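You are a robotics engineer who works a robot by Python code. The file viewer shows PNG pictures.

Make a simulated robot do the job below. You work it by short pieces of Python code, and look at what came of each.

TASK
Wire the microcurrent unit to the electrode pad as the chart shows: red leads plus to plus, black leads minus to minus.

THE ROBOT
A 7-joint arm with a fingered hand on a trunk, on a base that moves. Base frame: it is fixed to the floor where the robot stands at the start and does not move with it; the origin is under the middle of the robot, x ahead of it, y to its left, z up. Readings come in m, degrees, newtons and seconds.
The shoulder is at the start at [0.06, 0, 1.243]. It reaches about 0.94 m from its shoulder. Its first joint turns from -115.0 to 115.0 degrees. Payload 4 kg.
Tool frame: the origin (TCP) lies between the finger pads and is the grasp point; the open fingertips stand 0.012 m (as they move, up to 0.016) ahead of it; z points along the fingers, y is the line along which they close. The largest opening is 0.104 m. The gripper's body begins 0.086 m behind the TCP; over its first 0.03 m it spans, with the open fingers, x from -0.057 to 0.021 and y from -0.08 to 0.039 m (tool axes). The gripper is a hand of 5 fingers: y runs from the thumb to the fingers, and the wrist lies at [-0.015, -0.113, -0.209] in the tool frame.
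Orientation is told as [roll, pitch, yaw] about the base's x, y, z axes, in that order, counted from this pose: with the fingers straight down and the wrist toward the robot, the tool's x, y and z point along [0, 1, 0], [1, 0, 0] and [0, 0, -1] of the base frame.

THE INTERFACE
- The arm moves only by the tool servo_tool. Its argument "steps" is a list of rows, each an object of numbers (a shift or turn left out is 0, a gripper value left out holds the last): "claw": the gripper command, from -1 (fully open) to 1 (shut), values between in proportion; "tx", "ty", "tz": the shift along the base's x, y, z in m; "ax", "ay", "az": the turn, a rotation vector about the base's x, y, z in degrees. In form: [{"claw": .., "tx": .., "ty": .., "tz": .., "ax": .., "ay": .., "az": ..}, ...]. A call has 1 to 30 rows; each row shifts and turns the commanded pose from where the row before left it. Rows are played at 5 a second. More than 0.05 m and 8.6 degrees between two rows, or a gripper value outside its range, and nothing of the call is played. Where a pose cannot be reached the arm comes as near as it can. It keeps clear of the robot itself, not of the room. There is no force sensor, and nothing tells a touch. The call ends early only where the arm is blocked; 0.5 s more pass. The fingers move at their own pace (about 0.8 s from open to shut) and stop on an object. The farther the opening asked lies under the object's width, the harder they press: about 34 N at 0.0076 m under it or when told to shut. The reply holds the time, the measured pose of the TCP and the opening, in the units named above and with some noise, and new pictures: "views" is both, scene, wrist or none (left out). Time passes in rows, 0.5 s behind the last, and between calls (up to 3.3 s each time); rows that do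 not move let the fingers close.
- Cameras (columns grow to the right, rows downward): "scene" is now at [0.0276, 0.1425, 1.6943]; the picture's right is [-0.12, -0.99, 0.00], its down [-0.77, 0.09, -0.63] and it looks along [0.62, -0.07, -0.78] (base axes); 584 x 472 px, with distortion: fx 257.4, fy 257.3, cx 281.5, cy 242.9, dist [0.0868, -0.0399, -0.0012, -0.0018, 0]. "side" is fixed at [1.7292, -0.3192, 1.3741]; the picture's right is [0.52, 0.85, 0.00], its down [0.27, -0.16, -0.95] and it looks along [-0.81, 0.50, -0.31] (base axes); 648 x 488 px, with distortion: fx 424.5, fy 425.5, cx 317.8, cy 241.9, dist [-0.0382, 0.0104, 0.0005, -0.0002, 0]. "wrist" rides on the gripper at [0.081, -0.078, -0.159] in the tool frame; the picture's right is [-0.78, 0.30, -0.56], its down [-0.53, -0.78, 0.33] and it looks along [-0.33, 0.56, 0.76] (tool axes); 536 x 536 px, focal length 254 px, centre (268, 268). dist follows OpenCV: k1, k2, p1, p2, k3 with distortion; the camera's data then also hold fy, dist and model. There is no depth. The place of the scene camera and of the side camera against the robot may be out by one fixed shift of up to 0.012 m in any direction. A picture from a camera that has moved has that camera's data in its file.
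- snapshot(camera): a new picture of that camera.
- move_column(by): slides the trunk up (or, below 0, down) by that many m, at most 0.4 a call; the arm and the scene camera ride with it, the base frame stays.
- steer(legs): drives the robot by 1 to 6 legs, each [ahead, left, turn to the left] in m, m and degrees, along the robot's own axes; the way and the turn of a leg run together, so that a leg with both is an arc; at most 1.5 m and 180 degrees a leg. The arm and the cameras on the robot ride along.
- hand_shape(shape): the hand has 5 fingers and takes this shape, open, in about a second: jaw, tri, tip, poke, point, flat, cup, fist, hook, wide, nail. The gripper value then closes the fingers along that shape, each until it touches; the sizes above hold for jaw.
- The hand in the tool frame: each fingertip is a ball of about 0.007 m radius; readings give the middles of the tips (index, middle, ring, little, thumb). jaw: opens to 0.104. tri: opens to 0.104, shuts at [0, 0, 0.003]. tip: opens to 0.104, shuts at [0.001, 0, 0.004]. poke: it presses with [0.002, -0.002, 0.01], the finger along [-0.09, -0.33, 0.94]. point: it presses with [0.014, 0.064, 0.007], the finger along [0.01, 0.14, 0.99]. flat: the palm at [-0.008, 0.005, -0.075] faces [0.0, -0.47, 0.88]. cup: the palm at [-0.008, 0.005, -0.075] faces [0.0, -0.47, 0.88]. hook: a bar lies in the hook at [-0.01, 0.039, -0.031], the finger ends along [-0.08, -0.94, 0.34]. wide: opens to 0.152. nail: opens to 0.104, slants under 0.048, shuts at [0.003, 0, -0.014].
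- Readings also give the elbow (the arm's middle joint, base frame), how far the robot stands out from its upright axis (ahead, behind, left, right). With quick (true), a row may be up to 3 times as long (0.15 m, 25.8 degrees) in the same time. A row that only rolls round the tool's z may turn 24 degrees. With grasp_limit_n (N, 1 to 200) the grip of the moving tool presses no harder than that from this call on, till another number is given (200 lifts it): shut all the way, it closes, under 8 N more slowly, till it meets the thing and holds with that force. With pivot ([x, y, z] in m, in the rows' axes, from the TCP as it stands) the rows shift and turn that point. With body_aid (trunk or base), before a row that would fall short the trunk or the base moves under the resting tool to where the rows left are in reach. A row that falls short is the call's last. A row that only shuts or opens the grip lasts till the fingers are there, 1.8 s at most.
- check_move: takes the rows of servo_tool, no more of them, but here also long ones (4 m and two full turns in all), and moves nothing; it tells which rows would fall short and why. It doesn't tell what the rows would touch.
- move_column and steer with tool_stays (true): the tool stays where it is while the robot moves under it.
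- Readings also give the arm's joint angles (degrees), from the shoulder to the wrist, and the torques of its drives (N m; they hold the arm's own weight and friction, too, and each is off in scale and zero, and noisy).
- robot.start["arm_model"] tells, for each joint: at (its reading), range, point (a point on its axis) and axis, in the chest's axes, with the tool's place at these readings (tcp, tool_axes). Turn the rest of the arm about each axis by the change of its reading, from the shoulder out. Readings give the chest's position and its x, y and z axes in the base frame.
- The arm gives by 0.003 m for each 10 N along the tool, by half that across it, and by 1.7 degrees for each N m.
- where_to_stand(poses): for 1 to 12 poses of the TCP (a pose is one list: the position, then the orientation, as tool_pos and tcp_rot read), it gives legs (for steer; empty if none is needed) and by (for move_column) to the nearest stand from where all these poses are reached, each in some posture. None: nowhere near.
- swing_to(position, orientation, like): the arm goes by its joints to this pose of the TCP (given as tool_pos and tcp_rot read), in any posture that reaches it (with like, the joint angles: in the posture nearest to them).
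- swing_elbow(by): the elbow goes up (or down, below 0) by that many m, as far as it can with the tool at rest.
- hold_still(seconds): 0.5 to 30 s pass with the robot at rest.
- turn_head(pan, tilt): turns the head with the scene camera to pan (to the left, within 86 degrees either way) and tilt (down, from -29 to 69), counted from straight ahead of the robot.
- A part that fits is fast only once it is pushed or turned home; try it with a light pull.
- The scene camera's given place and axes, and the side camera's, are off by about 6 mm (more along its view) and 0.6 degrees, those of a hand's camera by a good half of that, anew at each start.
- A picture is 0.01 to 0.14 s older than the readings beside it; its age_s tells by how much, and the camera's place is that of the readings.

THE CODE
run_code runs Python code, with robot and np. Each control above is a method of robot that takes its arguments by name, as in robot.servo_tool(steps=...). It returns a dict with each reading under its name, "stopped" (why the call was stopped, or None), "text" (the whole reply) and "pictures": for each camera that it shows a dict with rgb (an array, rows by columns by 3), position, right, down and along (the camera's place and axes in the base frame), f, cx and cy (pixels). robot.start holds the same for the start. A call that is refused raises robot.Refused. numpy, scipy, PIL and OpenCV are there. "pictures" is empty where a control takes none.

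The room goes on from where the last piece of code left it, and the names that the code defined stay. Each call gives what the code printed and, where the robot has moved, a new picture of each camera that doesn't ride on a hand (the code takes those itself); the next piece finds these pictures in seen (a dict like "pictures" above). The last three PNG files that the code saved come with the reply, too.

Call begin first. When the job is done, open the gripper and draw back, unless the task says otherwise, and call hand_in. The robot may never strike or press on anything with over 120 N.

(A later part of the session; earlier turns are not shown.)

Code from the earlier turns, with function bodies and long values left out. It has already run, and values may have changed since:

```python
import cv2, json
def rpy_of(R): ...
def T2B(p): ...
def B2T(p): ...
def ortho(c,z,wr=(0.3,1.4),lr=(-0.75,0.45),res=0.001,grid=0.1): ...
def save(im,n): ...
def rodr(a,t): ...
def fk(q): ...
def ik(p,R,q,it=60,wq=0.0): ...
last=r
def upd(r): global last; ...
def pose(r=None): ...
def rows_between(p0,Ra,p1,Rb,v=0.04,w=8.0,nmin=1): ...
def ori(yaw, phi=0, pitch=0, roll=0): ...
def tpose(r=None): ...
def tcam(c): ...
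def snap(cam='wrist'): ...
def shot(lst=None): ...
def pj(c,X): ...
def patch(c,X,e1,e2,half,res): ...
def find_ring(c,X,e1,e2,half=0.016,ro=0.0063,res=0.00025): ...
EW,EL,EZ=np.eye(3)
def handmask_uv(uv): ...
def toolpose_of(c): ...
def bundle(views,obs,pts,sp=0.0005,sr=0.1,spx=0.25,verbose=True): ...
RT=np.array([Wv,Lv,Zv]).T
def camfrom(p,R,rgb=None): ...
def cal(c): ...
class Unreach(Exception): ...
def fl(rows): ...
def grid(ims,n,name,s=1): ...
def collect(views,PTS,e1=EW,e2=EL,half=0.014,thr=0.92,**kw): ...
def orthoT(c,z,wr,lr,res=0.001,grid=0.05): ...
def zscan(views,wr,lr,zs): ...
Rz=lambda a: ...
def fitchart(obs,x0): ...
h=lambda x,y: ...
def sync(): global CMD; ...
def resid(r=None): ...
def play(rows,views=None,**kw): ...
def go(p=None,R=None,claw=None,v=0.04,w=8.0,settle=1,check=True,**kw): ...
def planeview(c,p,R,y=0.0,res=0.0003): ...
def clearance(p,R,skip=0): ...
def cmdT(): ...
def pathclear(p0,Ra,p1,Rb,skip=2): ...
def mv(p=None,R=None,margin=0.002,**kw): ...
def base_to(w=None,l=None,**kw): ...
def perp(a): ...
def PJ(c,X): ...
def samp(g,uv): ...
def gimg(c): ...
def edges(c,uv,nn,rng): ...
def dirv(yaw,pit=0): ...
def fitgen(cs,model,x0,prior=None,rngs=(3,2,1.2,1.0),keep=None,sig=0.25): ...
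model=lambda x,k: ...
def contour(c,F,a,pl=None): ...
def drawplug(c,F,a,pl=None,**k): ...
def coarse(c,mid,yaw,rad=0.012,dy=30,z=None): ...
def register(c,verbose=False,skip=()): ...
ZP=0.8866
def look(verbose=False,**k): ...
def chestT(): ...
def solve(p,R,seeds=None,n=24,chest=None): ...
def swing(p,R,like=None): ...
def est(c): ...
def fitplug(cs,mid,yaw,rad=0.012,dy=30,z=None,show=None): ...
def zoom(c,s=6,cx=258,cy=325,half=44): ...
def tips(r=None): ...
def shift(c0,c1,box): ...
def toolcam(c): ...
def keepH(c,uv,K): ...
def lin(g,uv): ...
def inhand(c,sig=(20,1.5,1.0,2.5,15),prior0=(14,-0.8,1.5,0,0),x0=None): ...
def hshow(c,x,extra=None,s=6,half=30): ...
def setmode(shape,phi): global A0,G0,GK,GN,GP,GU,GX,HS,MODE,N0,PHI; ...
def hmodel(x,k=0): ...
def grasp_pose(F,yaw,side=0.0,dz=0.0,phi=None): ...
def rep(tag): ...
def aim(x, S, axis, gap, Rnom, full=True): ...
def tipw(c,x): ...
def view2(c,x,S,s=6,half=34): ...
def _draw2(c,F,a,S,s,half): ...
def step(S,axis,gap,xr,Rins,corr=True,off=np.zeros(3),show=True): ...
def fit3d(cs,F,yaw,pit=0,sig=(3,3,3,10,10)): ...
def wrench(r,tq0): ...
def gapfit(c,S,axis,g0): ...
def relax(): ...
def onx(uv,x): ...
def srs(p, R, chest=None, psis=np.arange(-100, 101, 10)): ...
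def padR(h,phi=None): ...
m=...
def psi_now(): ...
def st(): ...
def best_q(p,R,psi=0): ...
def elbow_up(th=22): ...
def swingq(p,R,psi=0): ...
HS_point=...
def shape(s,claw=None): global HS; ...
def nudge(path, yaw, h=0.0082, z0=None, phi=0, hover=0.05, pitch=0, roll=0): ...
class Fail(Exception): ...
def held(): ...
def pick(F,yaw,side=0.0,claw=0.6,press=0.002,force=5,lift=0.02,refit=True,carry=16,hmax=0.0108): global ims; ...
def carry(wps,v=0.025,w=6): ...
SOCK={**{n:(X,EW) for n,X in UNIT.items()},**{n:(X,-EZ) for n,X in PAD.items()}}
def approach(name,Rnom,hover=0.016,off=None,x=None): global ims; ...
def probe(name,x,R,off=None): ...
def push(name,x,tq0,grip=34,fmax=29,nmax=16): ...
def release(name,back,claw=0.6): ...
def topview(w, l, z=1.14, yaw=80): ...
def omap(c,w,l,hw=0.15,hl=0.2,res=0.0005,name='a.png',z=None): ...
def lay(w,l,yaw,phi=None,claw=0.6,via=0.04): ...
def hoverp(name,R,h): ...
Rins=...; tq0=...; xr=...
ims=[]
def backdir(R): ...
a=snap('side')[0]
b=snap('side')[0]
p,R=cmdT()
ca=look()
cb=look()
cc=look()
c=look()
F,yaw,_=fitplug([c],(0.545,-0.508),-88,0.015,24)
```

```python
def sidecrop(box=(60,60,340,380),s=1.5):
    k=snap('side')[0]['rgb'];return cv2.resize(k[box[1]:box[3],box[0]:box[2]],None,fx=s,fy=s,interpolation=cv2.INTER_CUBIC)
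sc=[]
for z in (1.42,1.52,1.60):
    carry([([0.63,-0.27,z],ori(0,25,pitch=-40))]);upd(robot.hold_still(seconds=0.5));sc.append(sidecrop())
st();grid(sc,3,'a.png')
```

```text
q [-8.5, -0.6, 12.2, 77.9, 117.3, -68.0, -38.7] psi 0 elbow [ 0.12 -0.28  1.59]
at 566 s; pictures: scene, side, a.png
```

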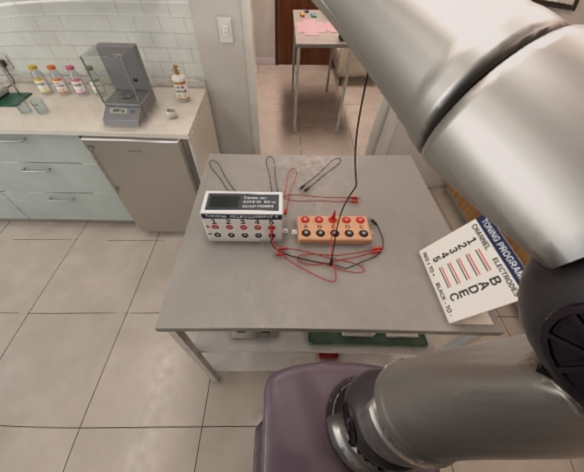

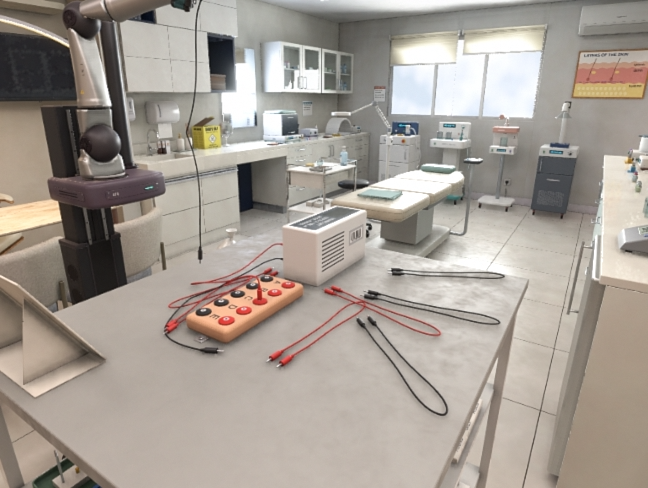

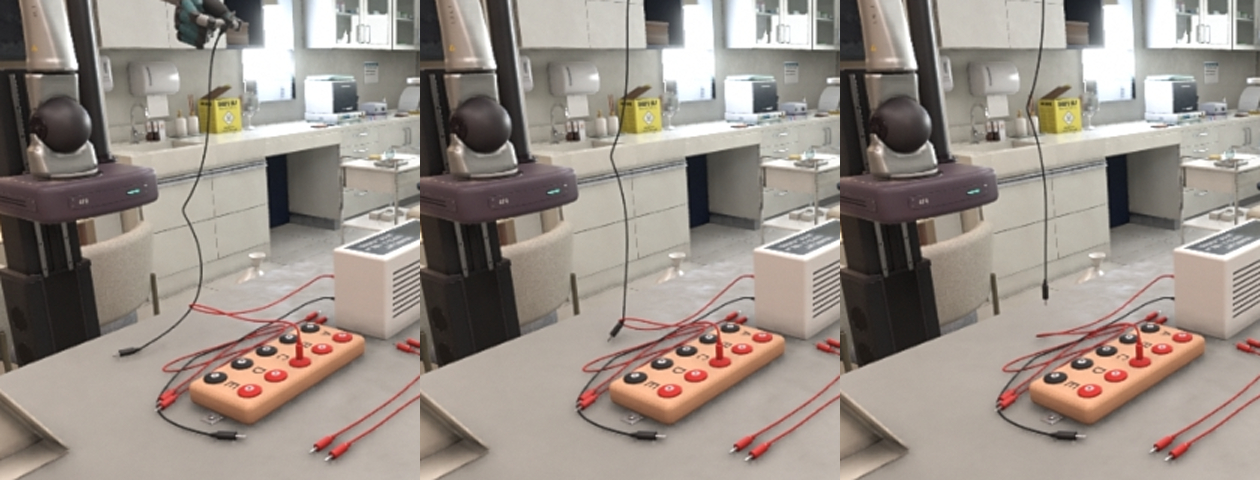

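```python
def insert(name,Rnom,back,tries=(0,),amb=None):
    global ims
    ims=[];xr,Rins=approach(name,Rnom);d,f,tq0,x2=probe(name,xr,Rins)
    if not(d>0.0024 and f<8):
        p,R=cmdT();go(p-0.012*SOCK[name][1],R,v=0.004,check=False);raise Fail('missed')
    push(name,xr,tq0);return release(name,np.array(back))
carry([([0.52,-0.28,1.57],ori(0,25,pitch=-40))],v=0.015);upd(robot.hold_still(seconds=2))
carry([([0.51,-0.22,1.48],ori(10,25,pitch=-35)),([0.51,0.02,1.22],ori(20,25,pitch=-20)),([0.58,0.02,1.05],ori(10,25)),([0.65,-0.043,0.95],ori(0,25))],v=0.02);st()
try: insert('4-',ori(0,25),[-0.02,0,0.045])
finally: grid(ims,4,'a.png')
```

```text
Traceback (most recent call last):
  File "code69", line 8, in <module>
    carry([([0.52,-0.28,1.57],ori(0,25,pitch=-40))],v=0.015);upd(robot.hold_still(seconds=2))
    ~~~~~^^^^^^^^^^^^^^^^^^^^^^^^^^^^^^^^^^^^^^^^^^^^^^^^^^^
  File "code56", line 4, in carry
    mv(p,R,v=v,w=w,settle=0)
    ~~^^^^^^^^^^^^^^^^^^^^^^
  File "code26", line 26, in mv
    return go(p,R,**kw)
  File "code23", line 25, in go
    if 'every row is in reach' not in t: raise Unreach(t)
                                         ^^^^^^^^^^^^^^^^
Unreach: would fall short: row 8 (row 8: joint 2 at its end (1 is at the shoulder); short by 0.004 m and 0.0 degrees; another posture of the arm reaches the last pose; with body_aid the robot looks for a place from which the rows are in reach)
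fingertips at the last pose, as now bent (base frame): [[0.584, -0.045, 1.578], [0.537, -0.054, 1.586], [0.525, -0.058, 1.574], [0.516, -0.061, 1.565], [0.573, -0.027, 1.578]]
at 570 s; pictures: scene, side
```

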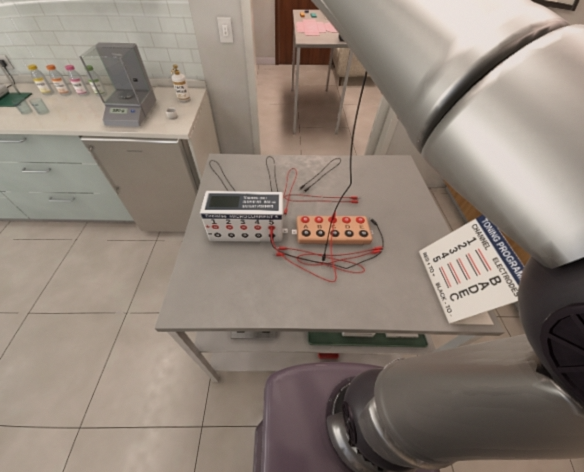

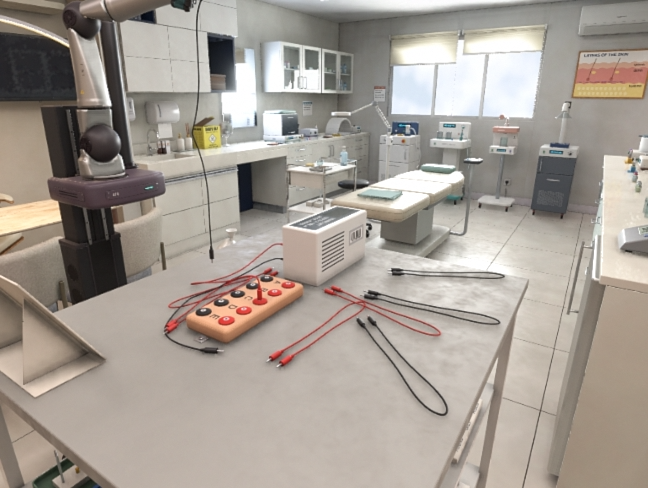

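```python
carry([([0.50,-0.27,1.58],ori(-40,25,pitch=-30))],v=0.012,w=4);upd(robot.hold_still(seconds=3));st()
carry([([0.49,-0.22,1.49],ori(-35,25,pitch=-30)),([0.49,0.02,1.23],ori(-10,25,pitch=-15)),([0.58,0.02,1.05],ori(0,25)),([0.65,-0.043,0.95],ori(0,25))],v=0.02);st()
try: insert('4-',ori(0,25),[-0.02,0,0.045])
finally: grid(ims,4,'a.png')
```

```text
q [-89.1, 16.7, -75.8, 67.4, 130.4, -108.8, -33.5] psi 25 elbow [ 0.12 -0.18  1.58]
q [-45.6, 65.6, -10.9, 72.6, 140.5, -59.1, -14.8] psi 10 elbow [ 0.34 -0.05  1.39]
4- x [14.8 -2.3  1.6 -0.6 -4.2] aim err [-2.3  0.5 -0.1] -> tip [ 3.4  0.1 -0.7] dx [-0.2  0.   0.  -1.4  2.2] 21 F [ 1.4 -0.6 -0.9] reg 0
push 8.2/5 8.8/9 10.6/11 12.7/12 15.6/10* 15.9/13
4- gap 0.0 mm
at 605 s; pictures: scene, side, a.png
```

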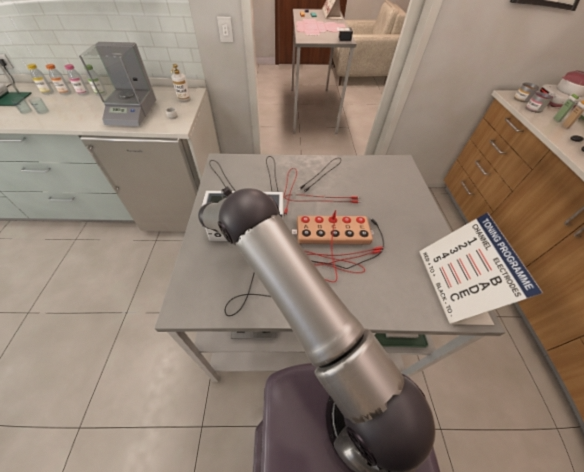

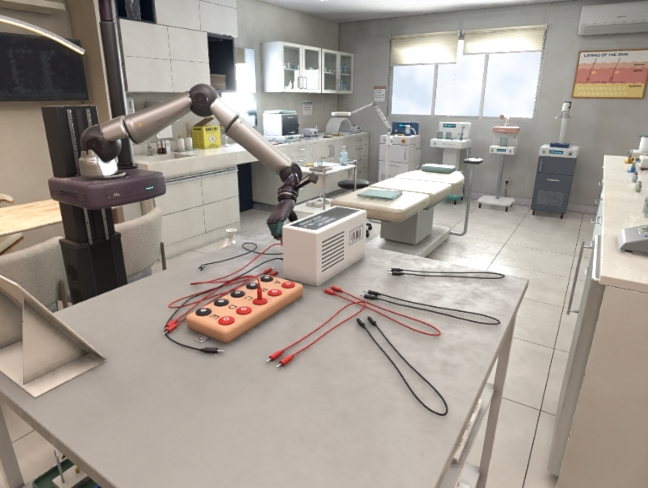

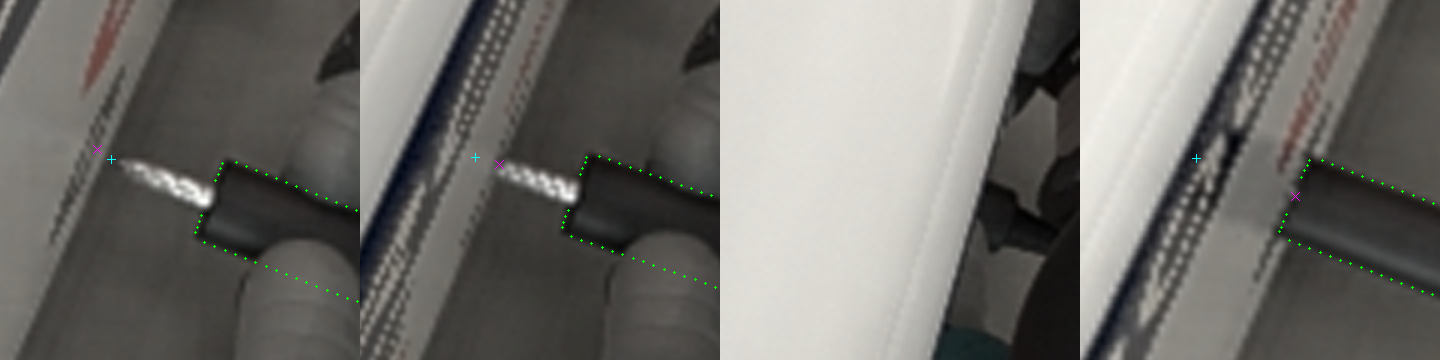

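```python
HS_point[4]=[0.019,0.033,-0.026,0.007];HS_point[5]=[0.02,0.008,-0.04,0.009];HS_point=np.vstack([HS_point,[0.016,-0.015,-0.065,0.013]])
p,R=cmdT();mv([p[0]-0.02,p[1],1.08],R);mv([0.66,-0.35,1.12],ori(50,10));elbow_up();mv([0.76,-0.56,1.04],ori(90,0));elbow_up();st();c=look();est(c);omap(c,0.75,-0.52,0.13,0.12,name='b.png')
F,yaw,_=fitplug([c],(0.828,-0.52),30,0.012,20);m=F-0.013*dirv(yaw);lf=np.cross(EZ,dirv(yaw))
c0,c1=nudge([(m+0.016*lf)[:2],(m+0.016*lf+[-0.01,-0.075,0])[:2]],115);st()
mv([0.76,-0.56,1.02],ori(40,20));elbow_up();shape('nail',0.6);setmode('nail',25);c=look();est(c);st();omap(c,0.75,-0.56,0.13,0.12,name='a.png')
```

```text
Traceback (most recent call last):
  File "code71", line 3, in <module>
    p,R=cmdT();mv([p[0]-0.02,p[1],1.08],R);mv([0.66,-0.35,1.12],ori(50,10));elbow_up();mv([0.76,-0.56,1.04],ori(90,0));elbow_up();st();c=look();est(c);omap(c,0.75,-0.52,0.13,0.12,name='b.png')
                                                                                       ~~^^^^^^^^^^^^^^^^^^^^^^^^^^^^^
  File "code26", line 26, in mv
    return go(p,R,**kw)
  File "code23", line 25, in go
    if 'every row is in reach' not in t: raise Unreach(t)
                                         ^^^^^^^^^^^^^^^^
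Unreach: would fall short: row 7 (row 7: joint 7 at its end (1 is at the shoulder); short by 0.014 m and 2.0 degrees; another posture of the arm reaches the last pose; with body_aid the robot looks for a place from which the rows are in reach)
fingertips at the last pose, as now bent (base frame): [[0.941, -0.173, 1.055], [0.926, -0.192, 1.088], [0.93, -0.208, 1.097], [0.933, -0.219, 1.103], [0.907, -0.189, 1.056]]
at 610 s; pictures: scene, side
```

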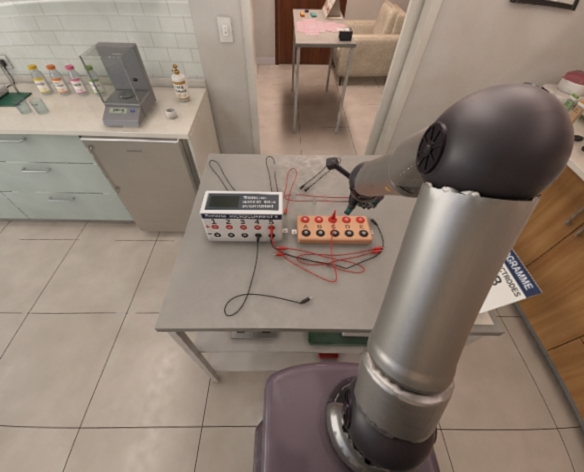

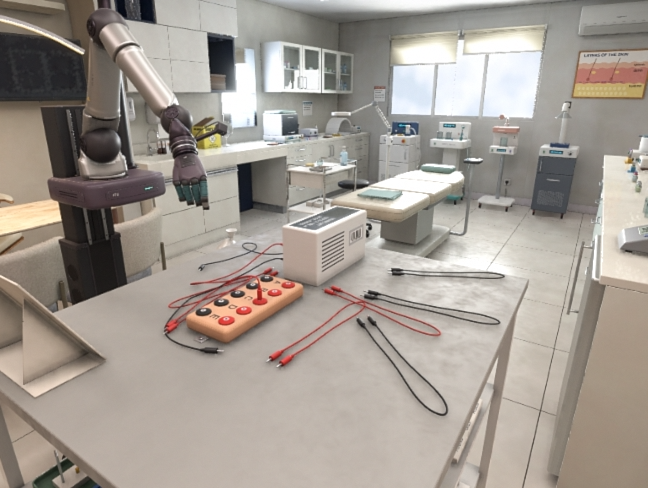

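```python
def transit(p,R,branch=None,zs=1.17,psi=0):
    # empty hand: up, over, and down to (p,R); changes the wrist posture in free air where needed
    p=np.array(p,float);p0,Ra=cmdT()
    sols=[o for o in srs(p,R,psis=[psi]) if o[1][1]>-10] or [o for o in srs(p,R) if o[1][1]>-10]
    if not sols: raise Unreach('no posture')
    if branch: sols=[o for o in sols if np.sign(o[1][5])==branch] or sols
    qg=max(sols,key=lambda o:o[3]-0.5*abs(o[0]-psi))[1]
    if p0[2]<zs-0.01: mv([p0[0],p0[1],zs],Ra,settle=0)
    top=np.array([p[0],p[1],max(zs,p[2])]);q=np.array(last['joint angles'])
    near=np.abs(q-qg)[[4,6]].max()<70
    done=False
    if near:
        try: mv(top,R,settle=0);elbow_up();done=np.abs(np.array(last['joint angles'])-qg)[[4,6]].max()<100
        except Unreach: pass
    if not done:
        if cmdT()[0][1]<-0.5 : pp=cmdT()[0].copy();pp[1]=-0.45;mv(pp,cmdT()[1],settle=0)
        t2=top.copy();t2[1]=max(t2[1],-0.47);t2[2]+=0.03
        s2=[o for o in srs(t2,R,psis=[psi]) if o[1][1]>-15] or srs(t2,R)
        swing(t2,R,min(s2,key=lambda o:np.abs(o[1]-qg).sum())[1]);mv(top,R,settle=0)
    mv(p,R,settle=1);elbow_up();c=look();est(c);return c
def swing(p,R,like=None):
    kw={} if like is None else dict(like=[float(v) for v in like])
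    r=upd(robot.swing_to(position=[float(v) for v in T2B(p)],orientation=[float(v) for v in rpy_of(RT@R)],**kw));sync();return r
c=transit([0.76,-0.56,1.04],ori(90,0));st();omap(c,0.75,-0.52,0.13,0.12,name='b.png')
F,yaw,_=fitplug([c],(0.828,-0.52),30,0.012,20);m=F-0.013*dirv(yaw);lf=np.cross(EZ,dirv(yaw))
c0,c1=nudge([(m+0.016*lf)[:2],(m+0.016*lf+[-0.01,-0.075,0])[:2]],115);st()
mv([0.76,-0.56,1.02],ori(70,10));elbow_up();shape('nail',0.6);setmode('nail',25);c=look();est(c);st();omap(c,0.75,-0.56,0.13,0.12,name='a.png')
```

```text
q [32.8, 59.2, 6.8, 61.2, 24.9, 29.2, -49.0] psi -6 elbow [ 0.37 -0.44  1.42]
plug [ 0.8397 -0.5135  0.8866] yaw 29.0 score 0.82 44 43 med 0.15
q [41.1, 85.1, 18.5, 27.5, 19.1, 53.2, -76.1] psi -19 elbow [ 0.38 -0.51  1.27]
q [32.2, 59.9, 4.8, 64.9, 28.7, 22.1, -30.8] psi -4 elbow [ 0.38 -0.44  1.42]
at 632 s; pictures: scene, side, b.png, a.png
```

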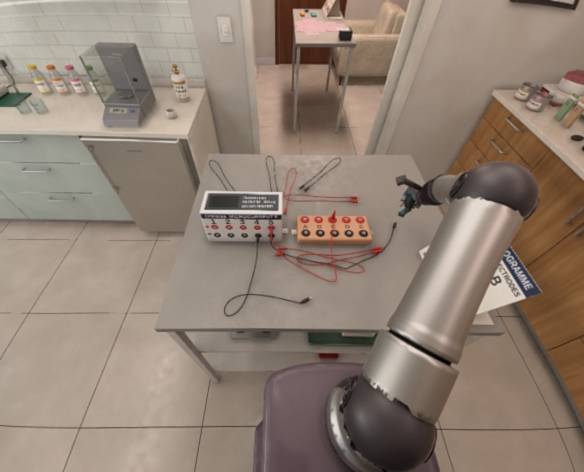

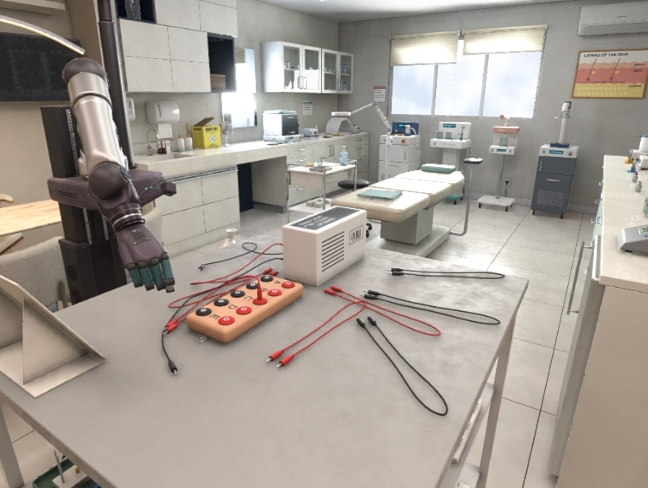

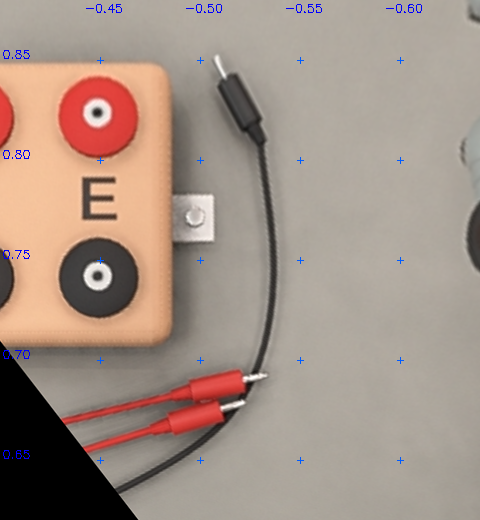

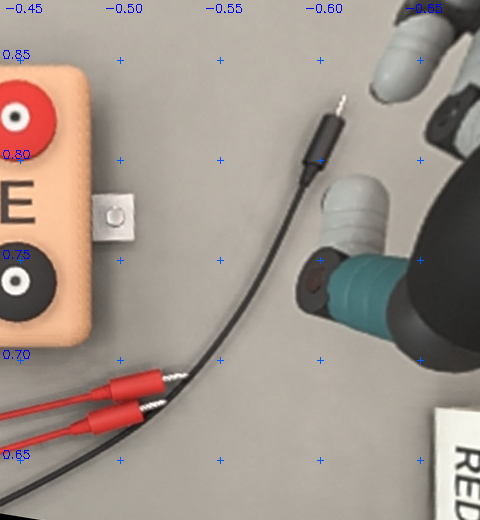

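```python
F,yaw,_=fitplug([c],(0.81,-0.603),-22,0.01,16)
c=transit(grasp_pose(F,yaw)[0]+[-0.03,0.02,0.09],ori(yaw,25),branch=-1);st()
try: xh=pick(F,yaw,0.0)
finally: grid(ims,3,'a.png')
carry([([0.74,-0.60,0.92],ori(-40,25)),([0.60,-0.59,0.93],ori(-70,25)),([0.46,-0.56,0.93],ori(-92,25))],v=0.02);lay(0.45,-0.56,-92);st()
c=transit([0.66,-0.46,1.0],ori(-70,25),branch=-1,zs=1.0);omap(c,0.62,-0.5,0.13,0.14,name='b.png')
```

```text
plug [ 0.8202 -0.6068  0.8866] yaw -25.0 score 0.88 44 44 med 0.01
q [14.2, 75.3, -1.2, 47.0, 128.7, -54.4, -40.3] psi 1 elbow [ 0.44 -0.36  1.33]
refit [-0.2 -0.4] -0.4 33; tips 8.6 mm up; inhand [14.5 -2.3  1.3 -2.1  0.7] 23 [  3.8   9.4 -13.6] [  2.6 -13.  -15.2]
q [24.5, 61.8, 2.7, 88.4, 142.6, -67.1, 14.5] psi -2 elbow [ 0.4  -0.41  1.41]
at 667 s; pictures: scene, side, a.png, b.png
```

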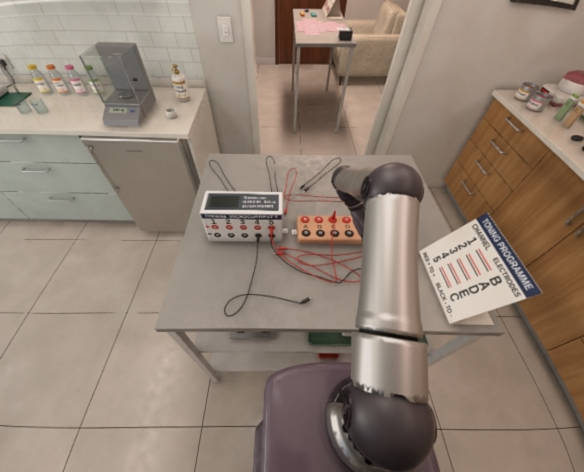

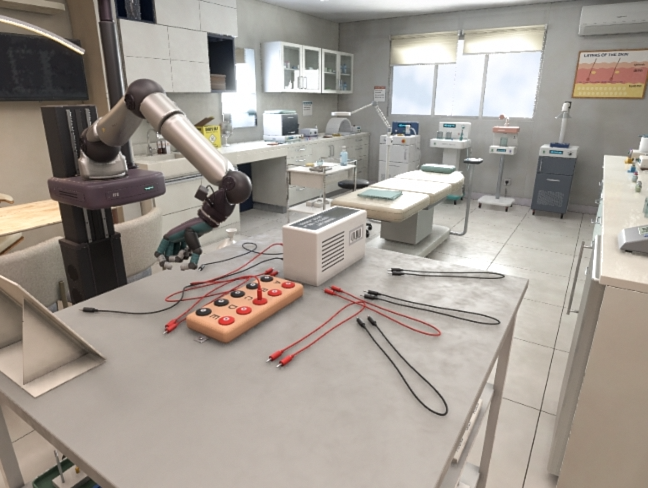

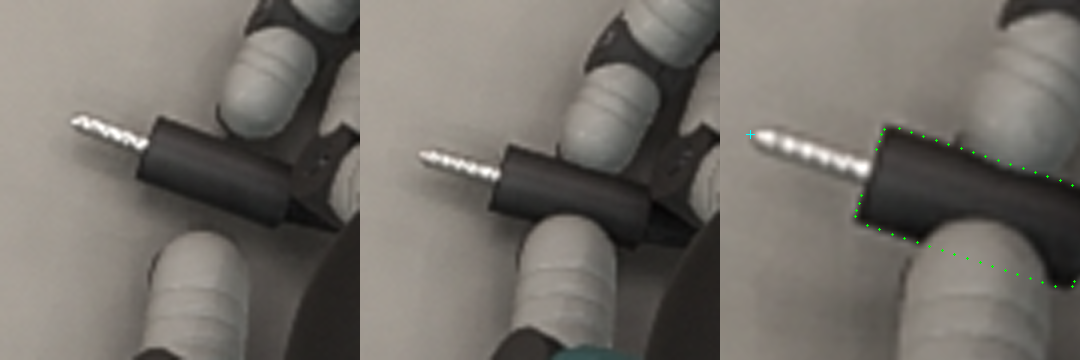

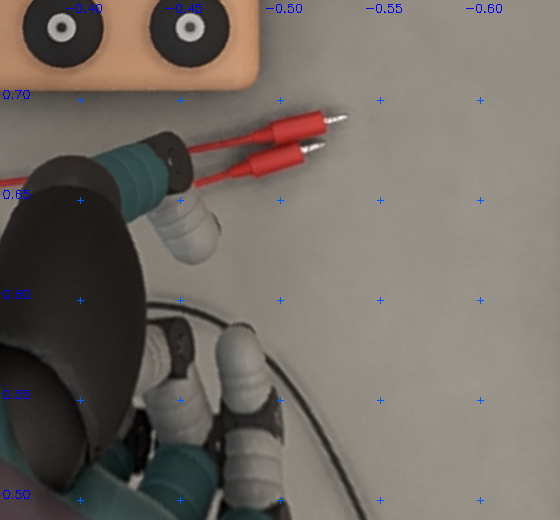

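```python
Fa,ya,_=fitplug([c],(0.671,-0.498),-76,0.005,12);Fb,yb,_=fitplug([c],(0.688,-0.51),-78,0.005,12)
transit([0.62,-0.48,1.0],ori(90,0));st()
a0=Fa-0.019*dirv(ya)+0.0105*np.cross(EZ,dirv(ya))
c0,c1=nudge([a0[:2],a0[:2]+[-0.02,-0.006],a0[:2]+[-0.047,-0.008]],90)
mv([0.62,-0.55,1.03],ori(80,0));c=look();est(c);omap(c,0.62,-0.47,0.13,0.14,name='b.png');grid([zoom(c0,4,290,260,50),zoom(c1,4,290,260,50)],2,'a.png')
```

```text
plug [ 0.6746 -0.5098  0.8866] yaw -72.4 score 0.55 26 24 med 0.10
plug [ 0.6893 -0.5209  0.8866] yaw -77.4 score 0.56 30 30 med 0.10
q [46.9, 46.4, 22.8, 101.4, -127.8, -5.0, 94.1] psi -16 elbow [ 0.29 -0.47  1.49]
at 691 s; pictures: scene, side, b.png, a.png
```

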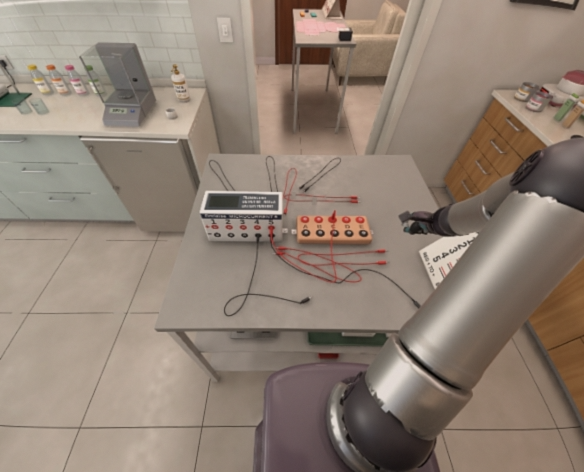

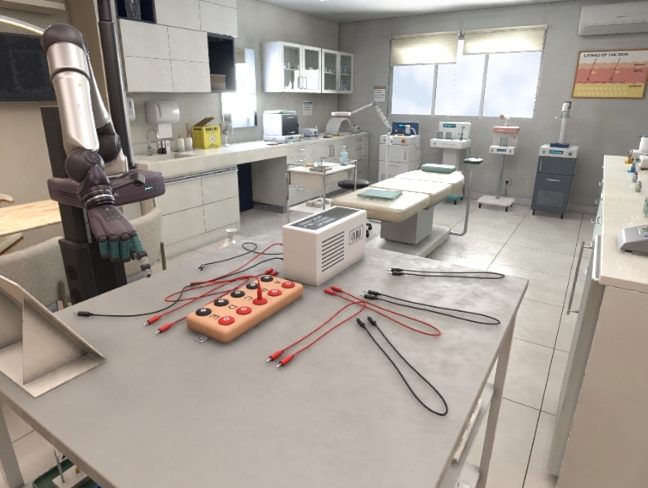

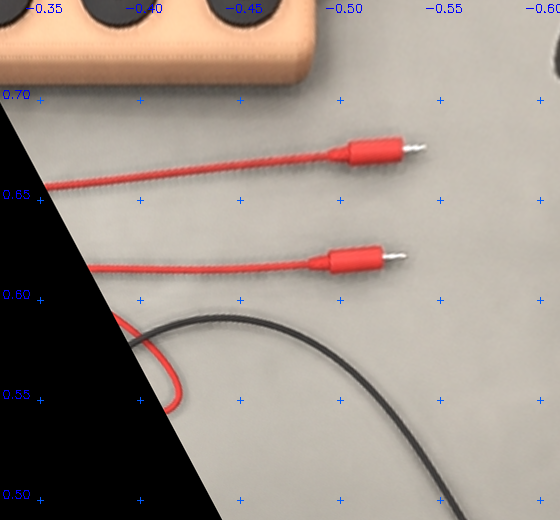

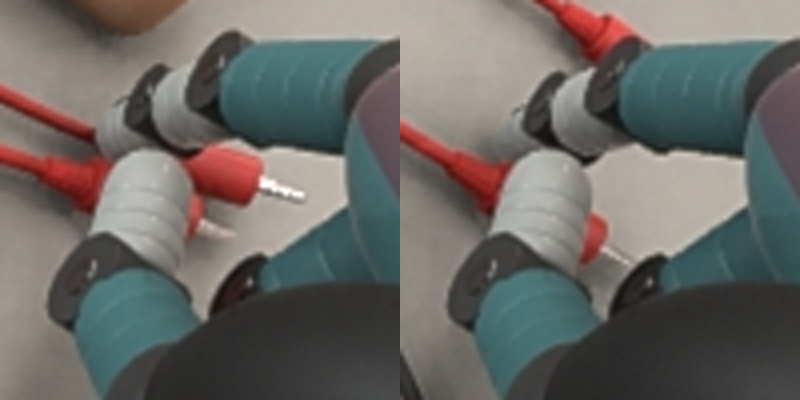

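```python
F,yaw,_=fitplug([c],(0.674,-0.517),-86,0.006,12)
shape('nail',0.6);setmode('nail',25);p,R=grasp_pose(F,yaw);print(clearance(p,R,2),[ (o[0],o[1].round()) for o in srs(p,R,psis=[0])])
c=transit(p+[-0.01,0.02,0.10],R,branch=-1);st()
try: xh=pick(F,yaw,0.001)
finally: grid(ims,3,'a.png')
sc=[]
for wp in [([0.70,-0.59,0.94],ori(-60,25)),([0.77,-0.65,1.02],ori(-10,25)),([0.77,-0.65,1.2],ori(0,25,pitch=-20))]:
    carry([wp],v=0.015);sc.append(sidecrop((60,200,320,380),2))
st();grid(sc,3,'b.png')
```

```text
plug [ 0.6753 -0.5298  0.8866] yaw -85.3 score 0.82 44 41 med 0.11
(0.0038, 'pad', 4) []
q [0.7, 80.4, -28.2, 38.5, -2.8, 94.5, 170.9] psi 28 elbow [ 0.46 -0.29  1.3 ]
refit [-0.4 -0.3] 0.1 26; tips 8.2 mm up; inhand [13.1 -2.7  1.5 -1.8  2.3] 21 [  4.    9.2 -12.8] [  3.1 -13.4 -15. ]
q [18.1, 44.9, -16.3, 73.2, -35.6, 12.7, 113.3] psi 12 elbow [ 0.35 -0.36  1.49]
at 733 s; pictures: scene, side, a.png, b.png
```

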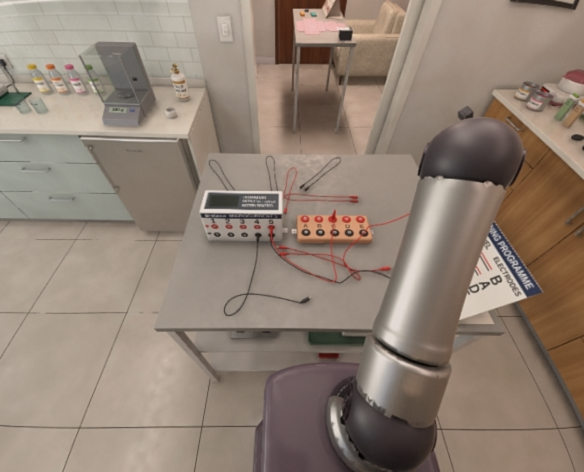

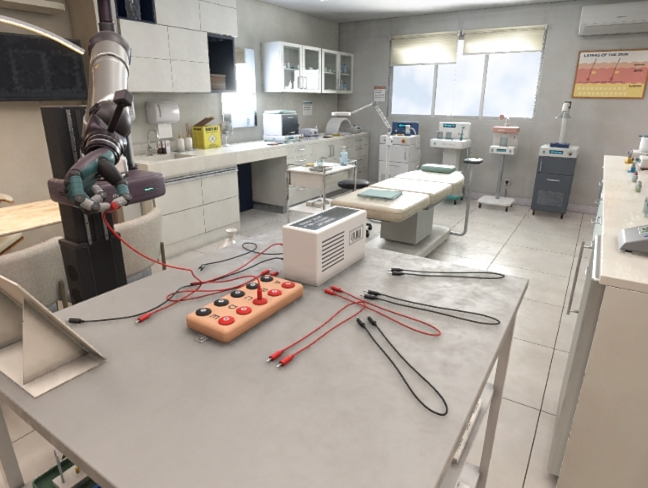

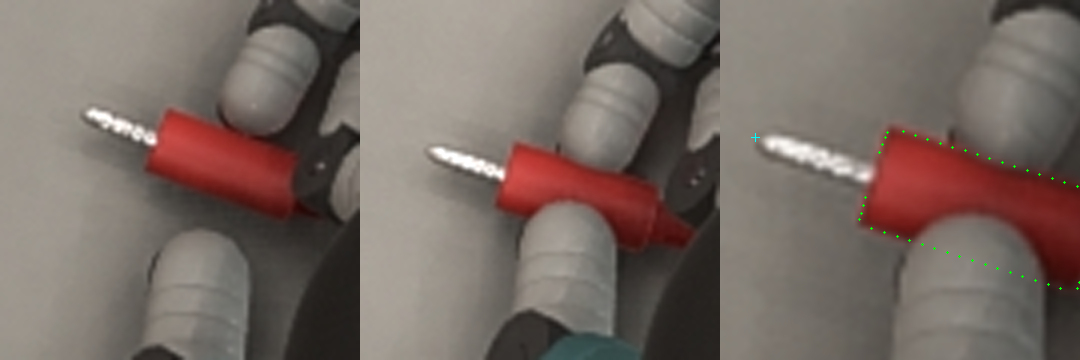

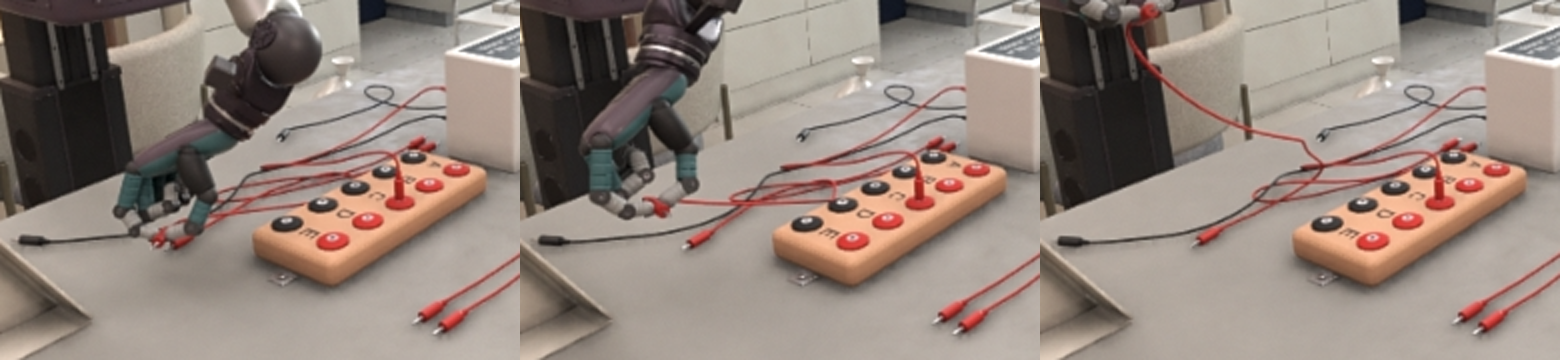

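```python
sc=[]
for wp in [([0.74,-0.58,1.32],ori(0,25,pitch=-30)),([0.70,-0.52,1.43],ori(0,25,pitch=-35))]:
    carry([wp],v=0.015);sc.append(sidecrop((60,170,320,350),2))
st();grid(sc,2,'b.png')
upd(robot.turn_head(pan=-8,tilt=55));k=snap('scene')[0]['rgb'];grid([k[170:320,220:440]],1,'a.png',4)
```

```text
q [-9.2, 12.6, -32.6, 89.8, -42.7, 21.3, 125.5] psi 8 elbow [ 0.19 -0.27  1.59]
at 745 s; pictures: scene, side, b.png, a.png
```

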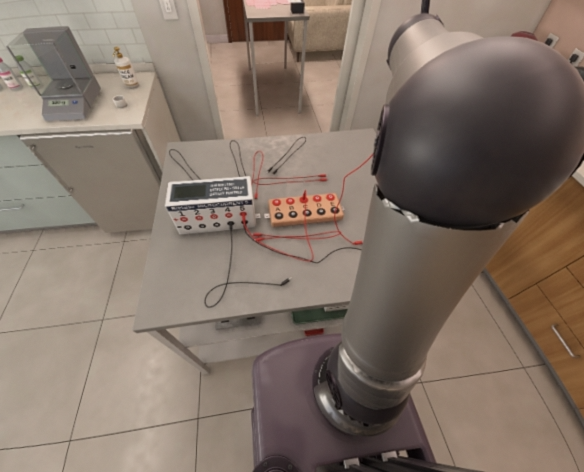

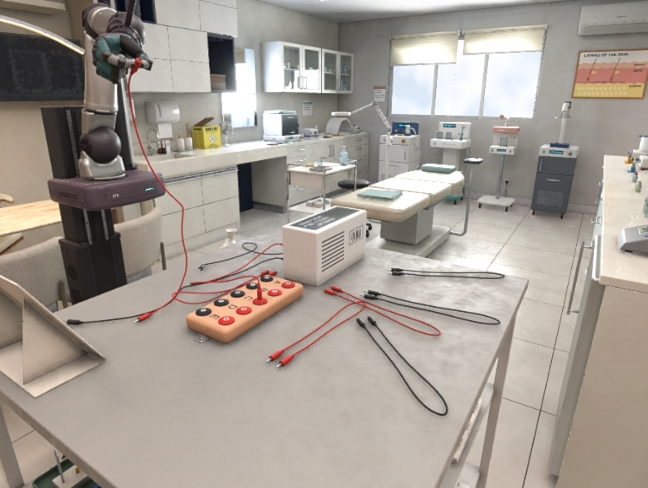

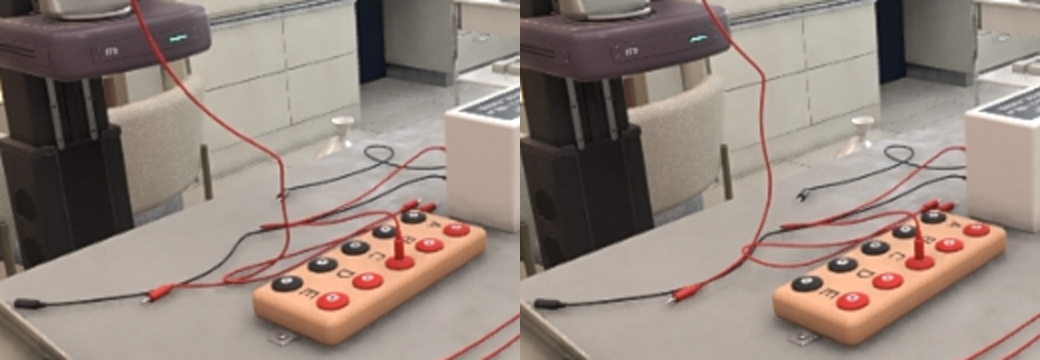

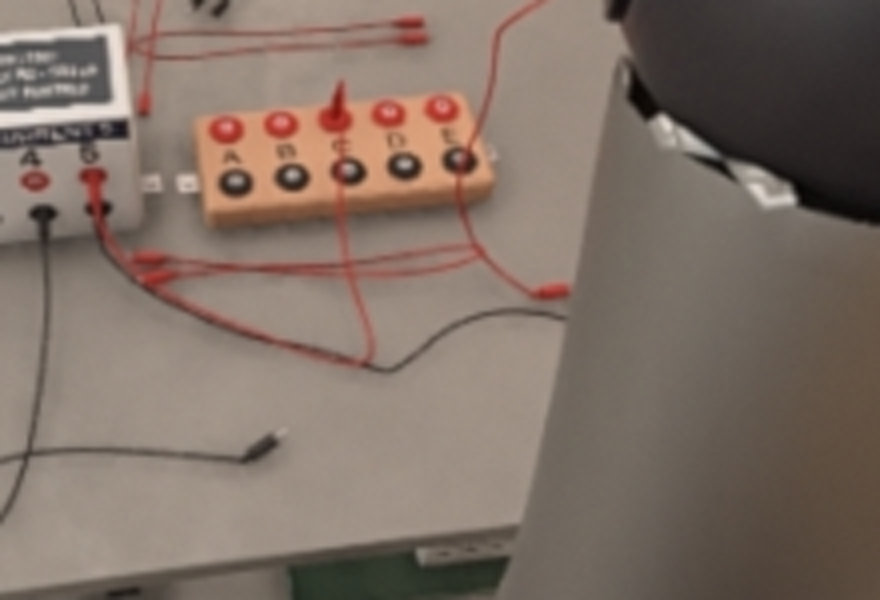

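```python
sc=[]
for wp in [([0.70,-0.58,1.48],ori(0,25,pitch=-35)),([0.70,-0.60,1.53],ori(0,25,pitch=-35)),([0.70,-0.60,1.59],ori(0,25,pitch=-35))]:
    carry([wp],v=0.012);upd(robot.hold_still(seconds=0.5));sc.append(sidecrop((60,170,320,350),2))
st();grid(sc,3,'b.png')
```

```text
q [17.4, 18.5, -16.3, 54.7, -8.7, 42.1, 85.4] psi 7 elbow [ 0.22 -0.31  1.57]
at 757 s; pictures: scene, side, b.png
```

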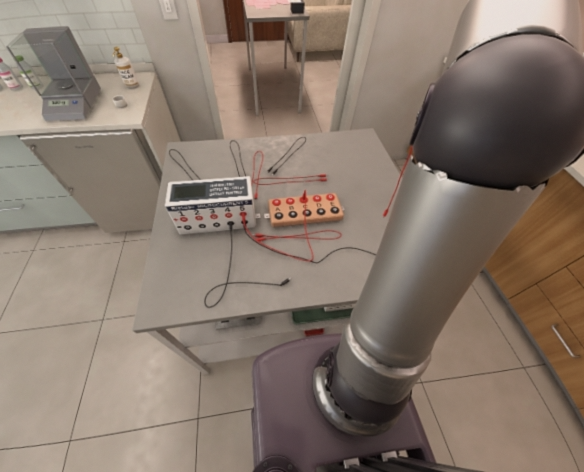

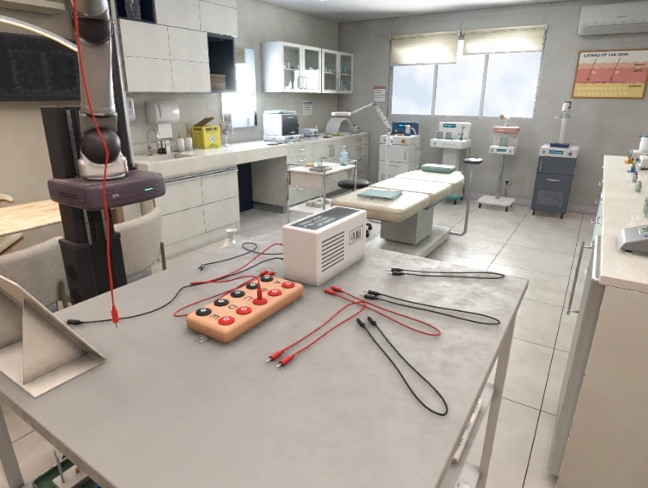

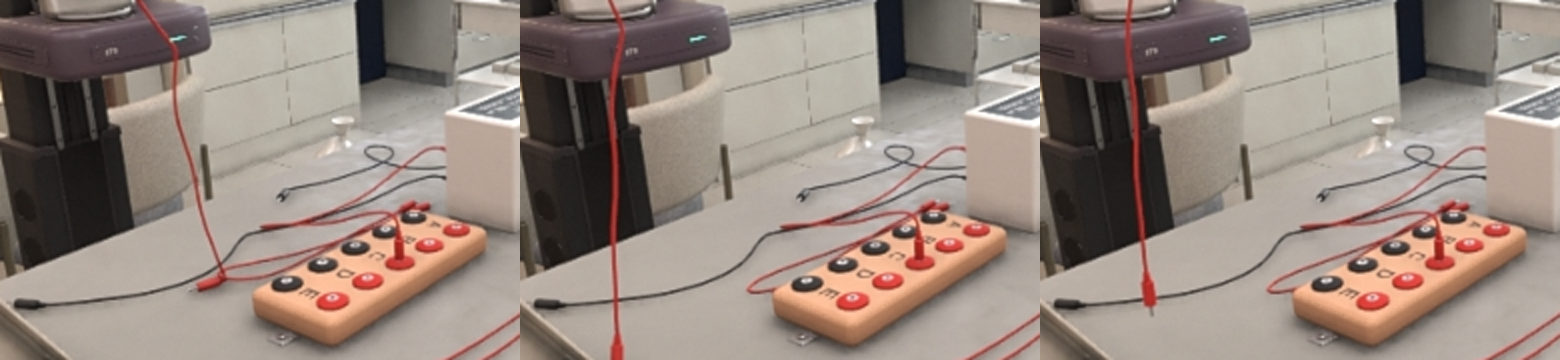

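```python
carry([([0.79,-0.59,1.57],ori(0,25,pitch=-35))],v=0.008);upd(robot.hold_still(seconds=6))
for wp in [([0.775,-0.60,1.50],ori(10,25,pitch=-30)),([0.68,-0.62,1.33],ori(40,25,pitch=-15)),([0.72,-0.58,1.2],ori(80,25,pitch=10)),([0.76,-0.50,1.1],ori(120,25,pitch=45)),(hoverp('E+',padR(-15),0.07),padR(-15))]:
    carry([wp],v=0.02);st()
ims=[];c,x=rep('carried');est(c)
grid([c['rgb'],cv2.resize(sidecrop((60,170,300,410),1),(536,536),interpolation=cv2.INTER_CUBIC)],2,'a.png')
```

```text
q [23.8, 29.6, -7.8, 50.8, -0.8, 37.0, 72.4] psi 5 elbow [ 0.28 -0.35  1.55]
q [60.1, 31.1, 26.8, 72.6, 20.9, 35.0, 9.3] psi -15 elbow [ 0.21 -0.44  1.54]
q [51.4, 48.9, 30.5, 59.1, 5.4, 46.5, -23.5] psi -23 elbow [ 0.29 -0.49  1.47]
q [44.2, 52.5, 35.1, 73.1, -11.9, 24.0, -57.1] psi -27 elbow [ 0.32 -0.47  1.46]
q [60.4, 90.3, 68.3, 72.8, 11.0, 12.3, -173.5] psi -72 elbow [ 0.29 -0.58  1.24]
carried 0.0044 [  4.6   7.7 -13.2] [  2.7 -11.8 -15.1] [13.86 -2.87  1.68  0.22 -6.67] 21 19
at 784 s; pictures: scene, side, a.png
```

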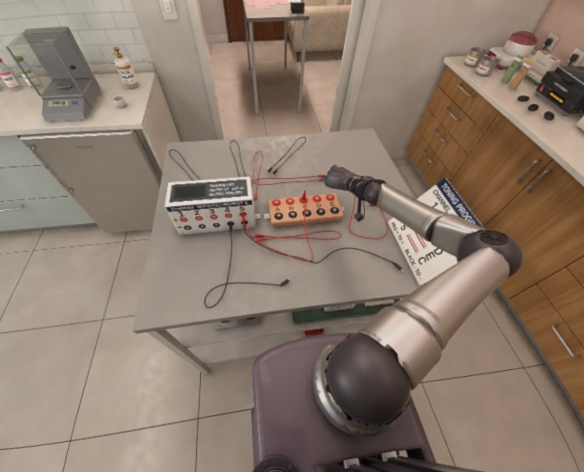

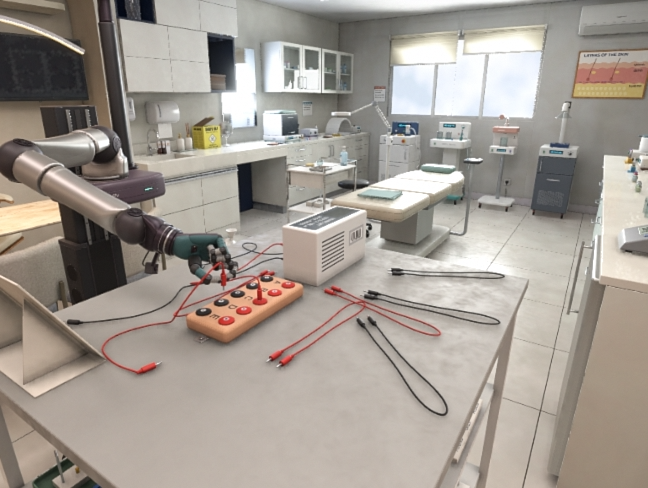

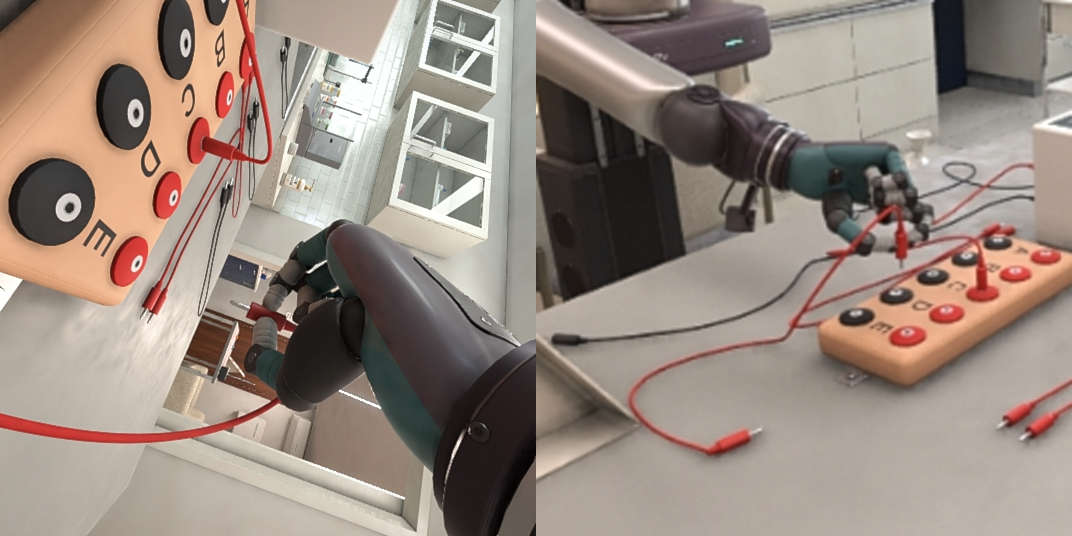

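```python
p,R=cmdT();mv(p+[-0.03,0.03,0.12],R);p,R=cmdT();q=best_q(p,R);print(q.round());swing(p,R,q);st();print(held())
mv(hoverp('E+',padR(-15),0.05),padR(-15),v=0.02);st()
def repitch(x,R,S,ax,target=1.0):
    # pin in the hole: turn the hand about the pinch line so the plug lies at its usual angle again
    if x[4]>target-3.0: return x
    p,R=cmdT();g=p+R@G0;x2=x.copy();x2[4]=target
    R2=R@rodr(EL,np.radians(target-x[4]));go(g-R2@G0+0.0015*ax,R2,v=0.003,w=2,check=False)
    c=look();x3,inf=inhand(c);print('repitch',x3.round(1),inf['inl'],'axis off %.1f'%np.degrees(np.arccos(tipw(c,x3)[1]@ax)));return x2
def insert(name,Rnom,back,off=None):
    global ims,xr,Rins,tq0
    S,ax=SOCK[name];ims=[];xr,Rins=approach(name,Rnom,off=off)
    cl=clearance(cmdT()[0]+0.0115*ax,Rins,2)
    if cl[0]<0.002: raise Fail('clearance at entry %s'%(cl,))
    d,f,tq0,x2=probe(name,xr,Rins,off=off)
    if not(d>0.0024 and f<8):
        p,R=cmdT();go(p-0.012*ax,R,v=0.004,check=False);raise Fail('missed')
    xr=repitch(xr,Rins,S,ax);push(name,xr,tq0);return release(name,np.array(back))
try: insert('E+',padR(-15),0.035*backdir(padR(-15))+[0,0,0.012])
finally: grid(ims,4,'a.png')
p,R=cmdT();mv(p+[-0.04,0.02,0.025],R,v=0.01);grid([sidecrop((110,230,310,390),3)],1,'b.png')
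```

```text
[ 24.  48.   0.  86. -75. -47. -27.]
q [24.0, 47.3, -0.4, 86.6, -74.7, -47.2, -26.8] psi 0 elbow [ 0.35 -0.39  1.48]
True
q [25.6, 68.3, -0.6, 72.2, -70.5, -50.5, -34.7] psi 1 elbow [ 0.41 -0.42  1.37]
E+ x [14.4 -3.4  2.1  1.8 -5. ] aim err [-0.6 -1.9  2.7] -> tip [-3.6 -0.6 -2.9] dx [-1.3 -0.2 -0.1 -4.3 -7.8] 21 F [ 0.6  0.5 -1.7] reg 0
repitch [12.1 -3.7  1.9  0.4  9. ] 21 axis off 7.5
push 7.9/8 9.0/8 9.2/10 11.0/11 14.1/11 14.1/12 15.6/13 16.2/15 16.7/17 18.8/15 19.7/18
E+ gap 0.5 mm
at 817 s; pictures: scene, side, a.png, b.png
```

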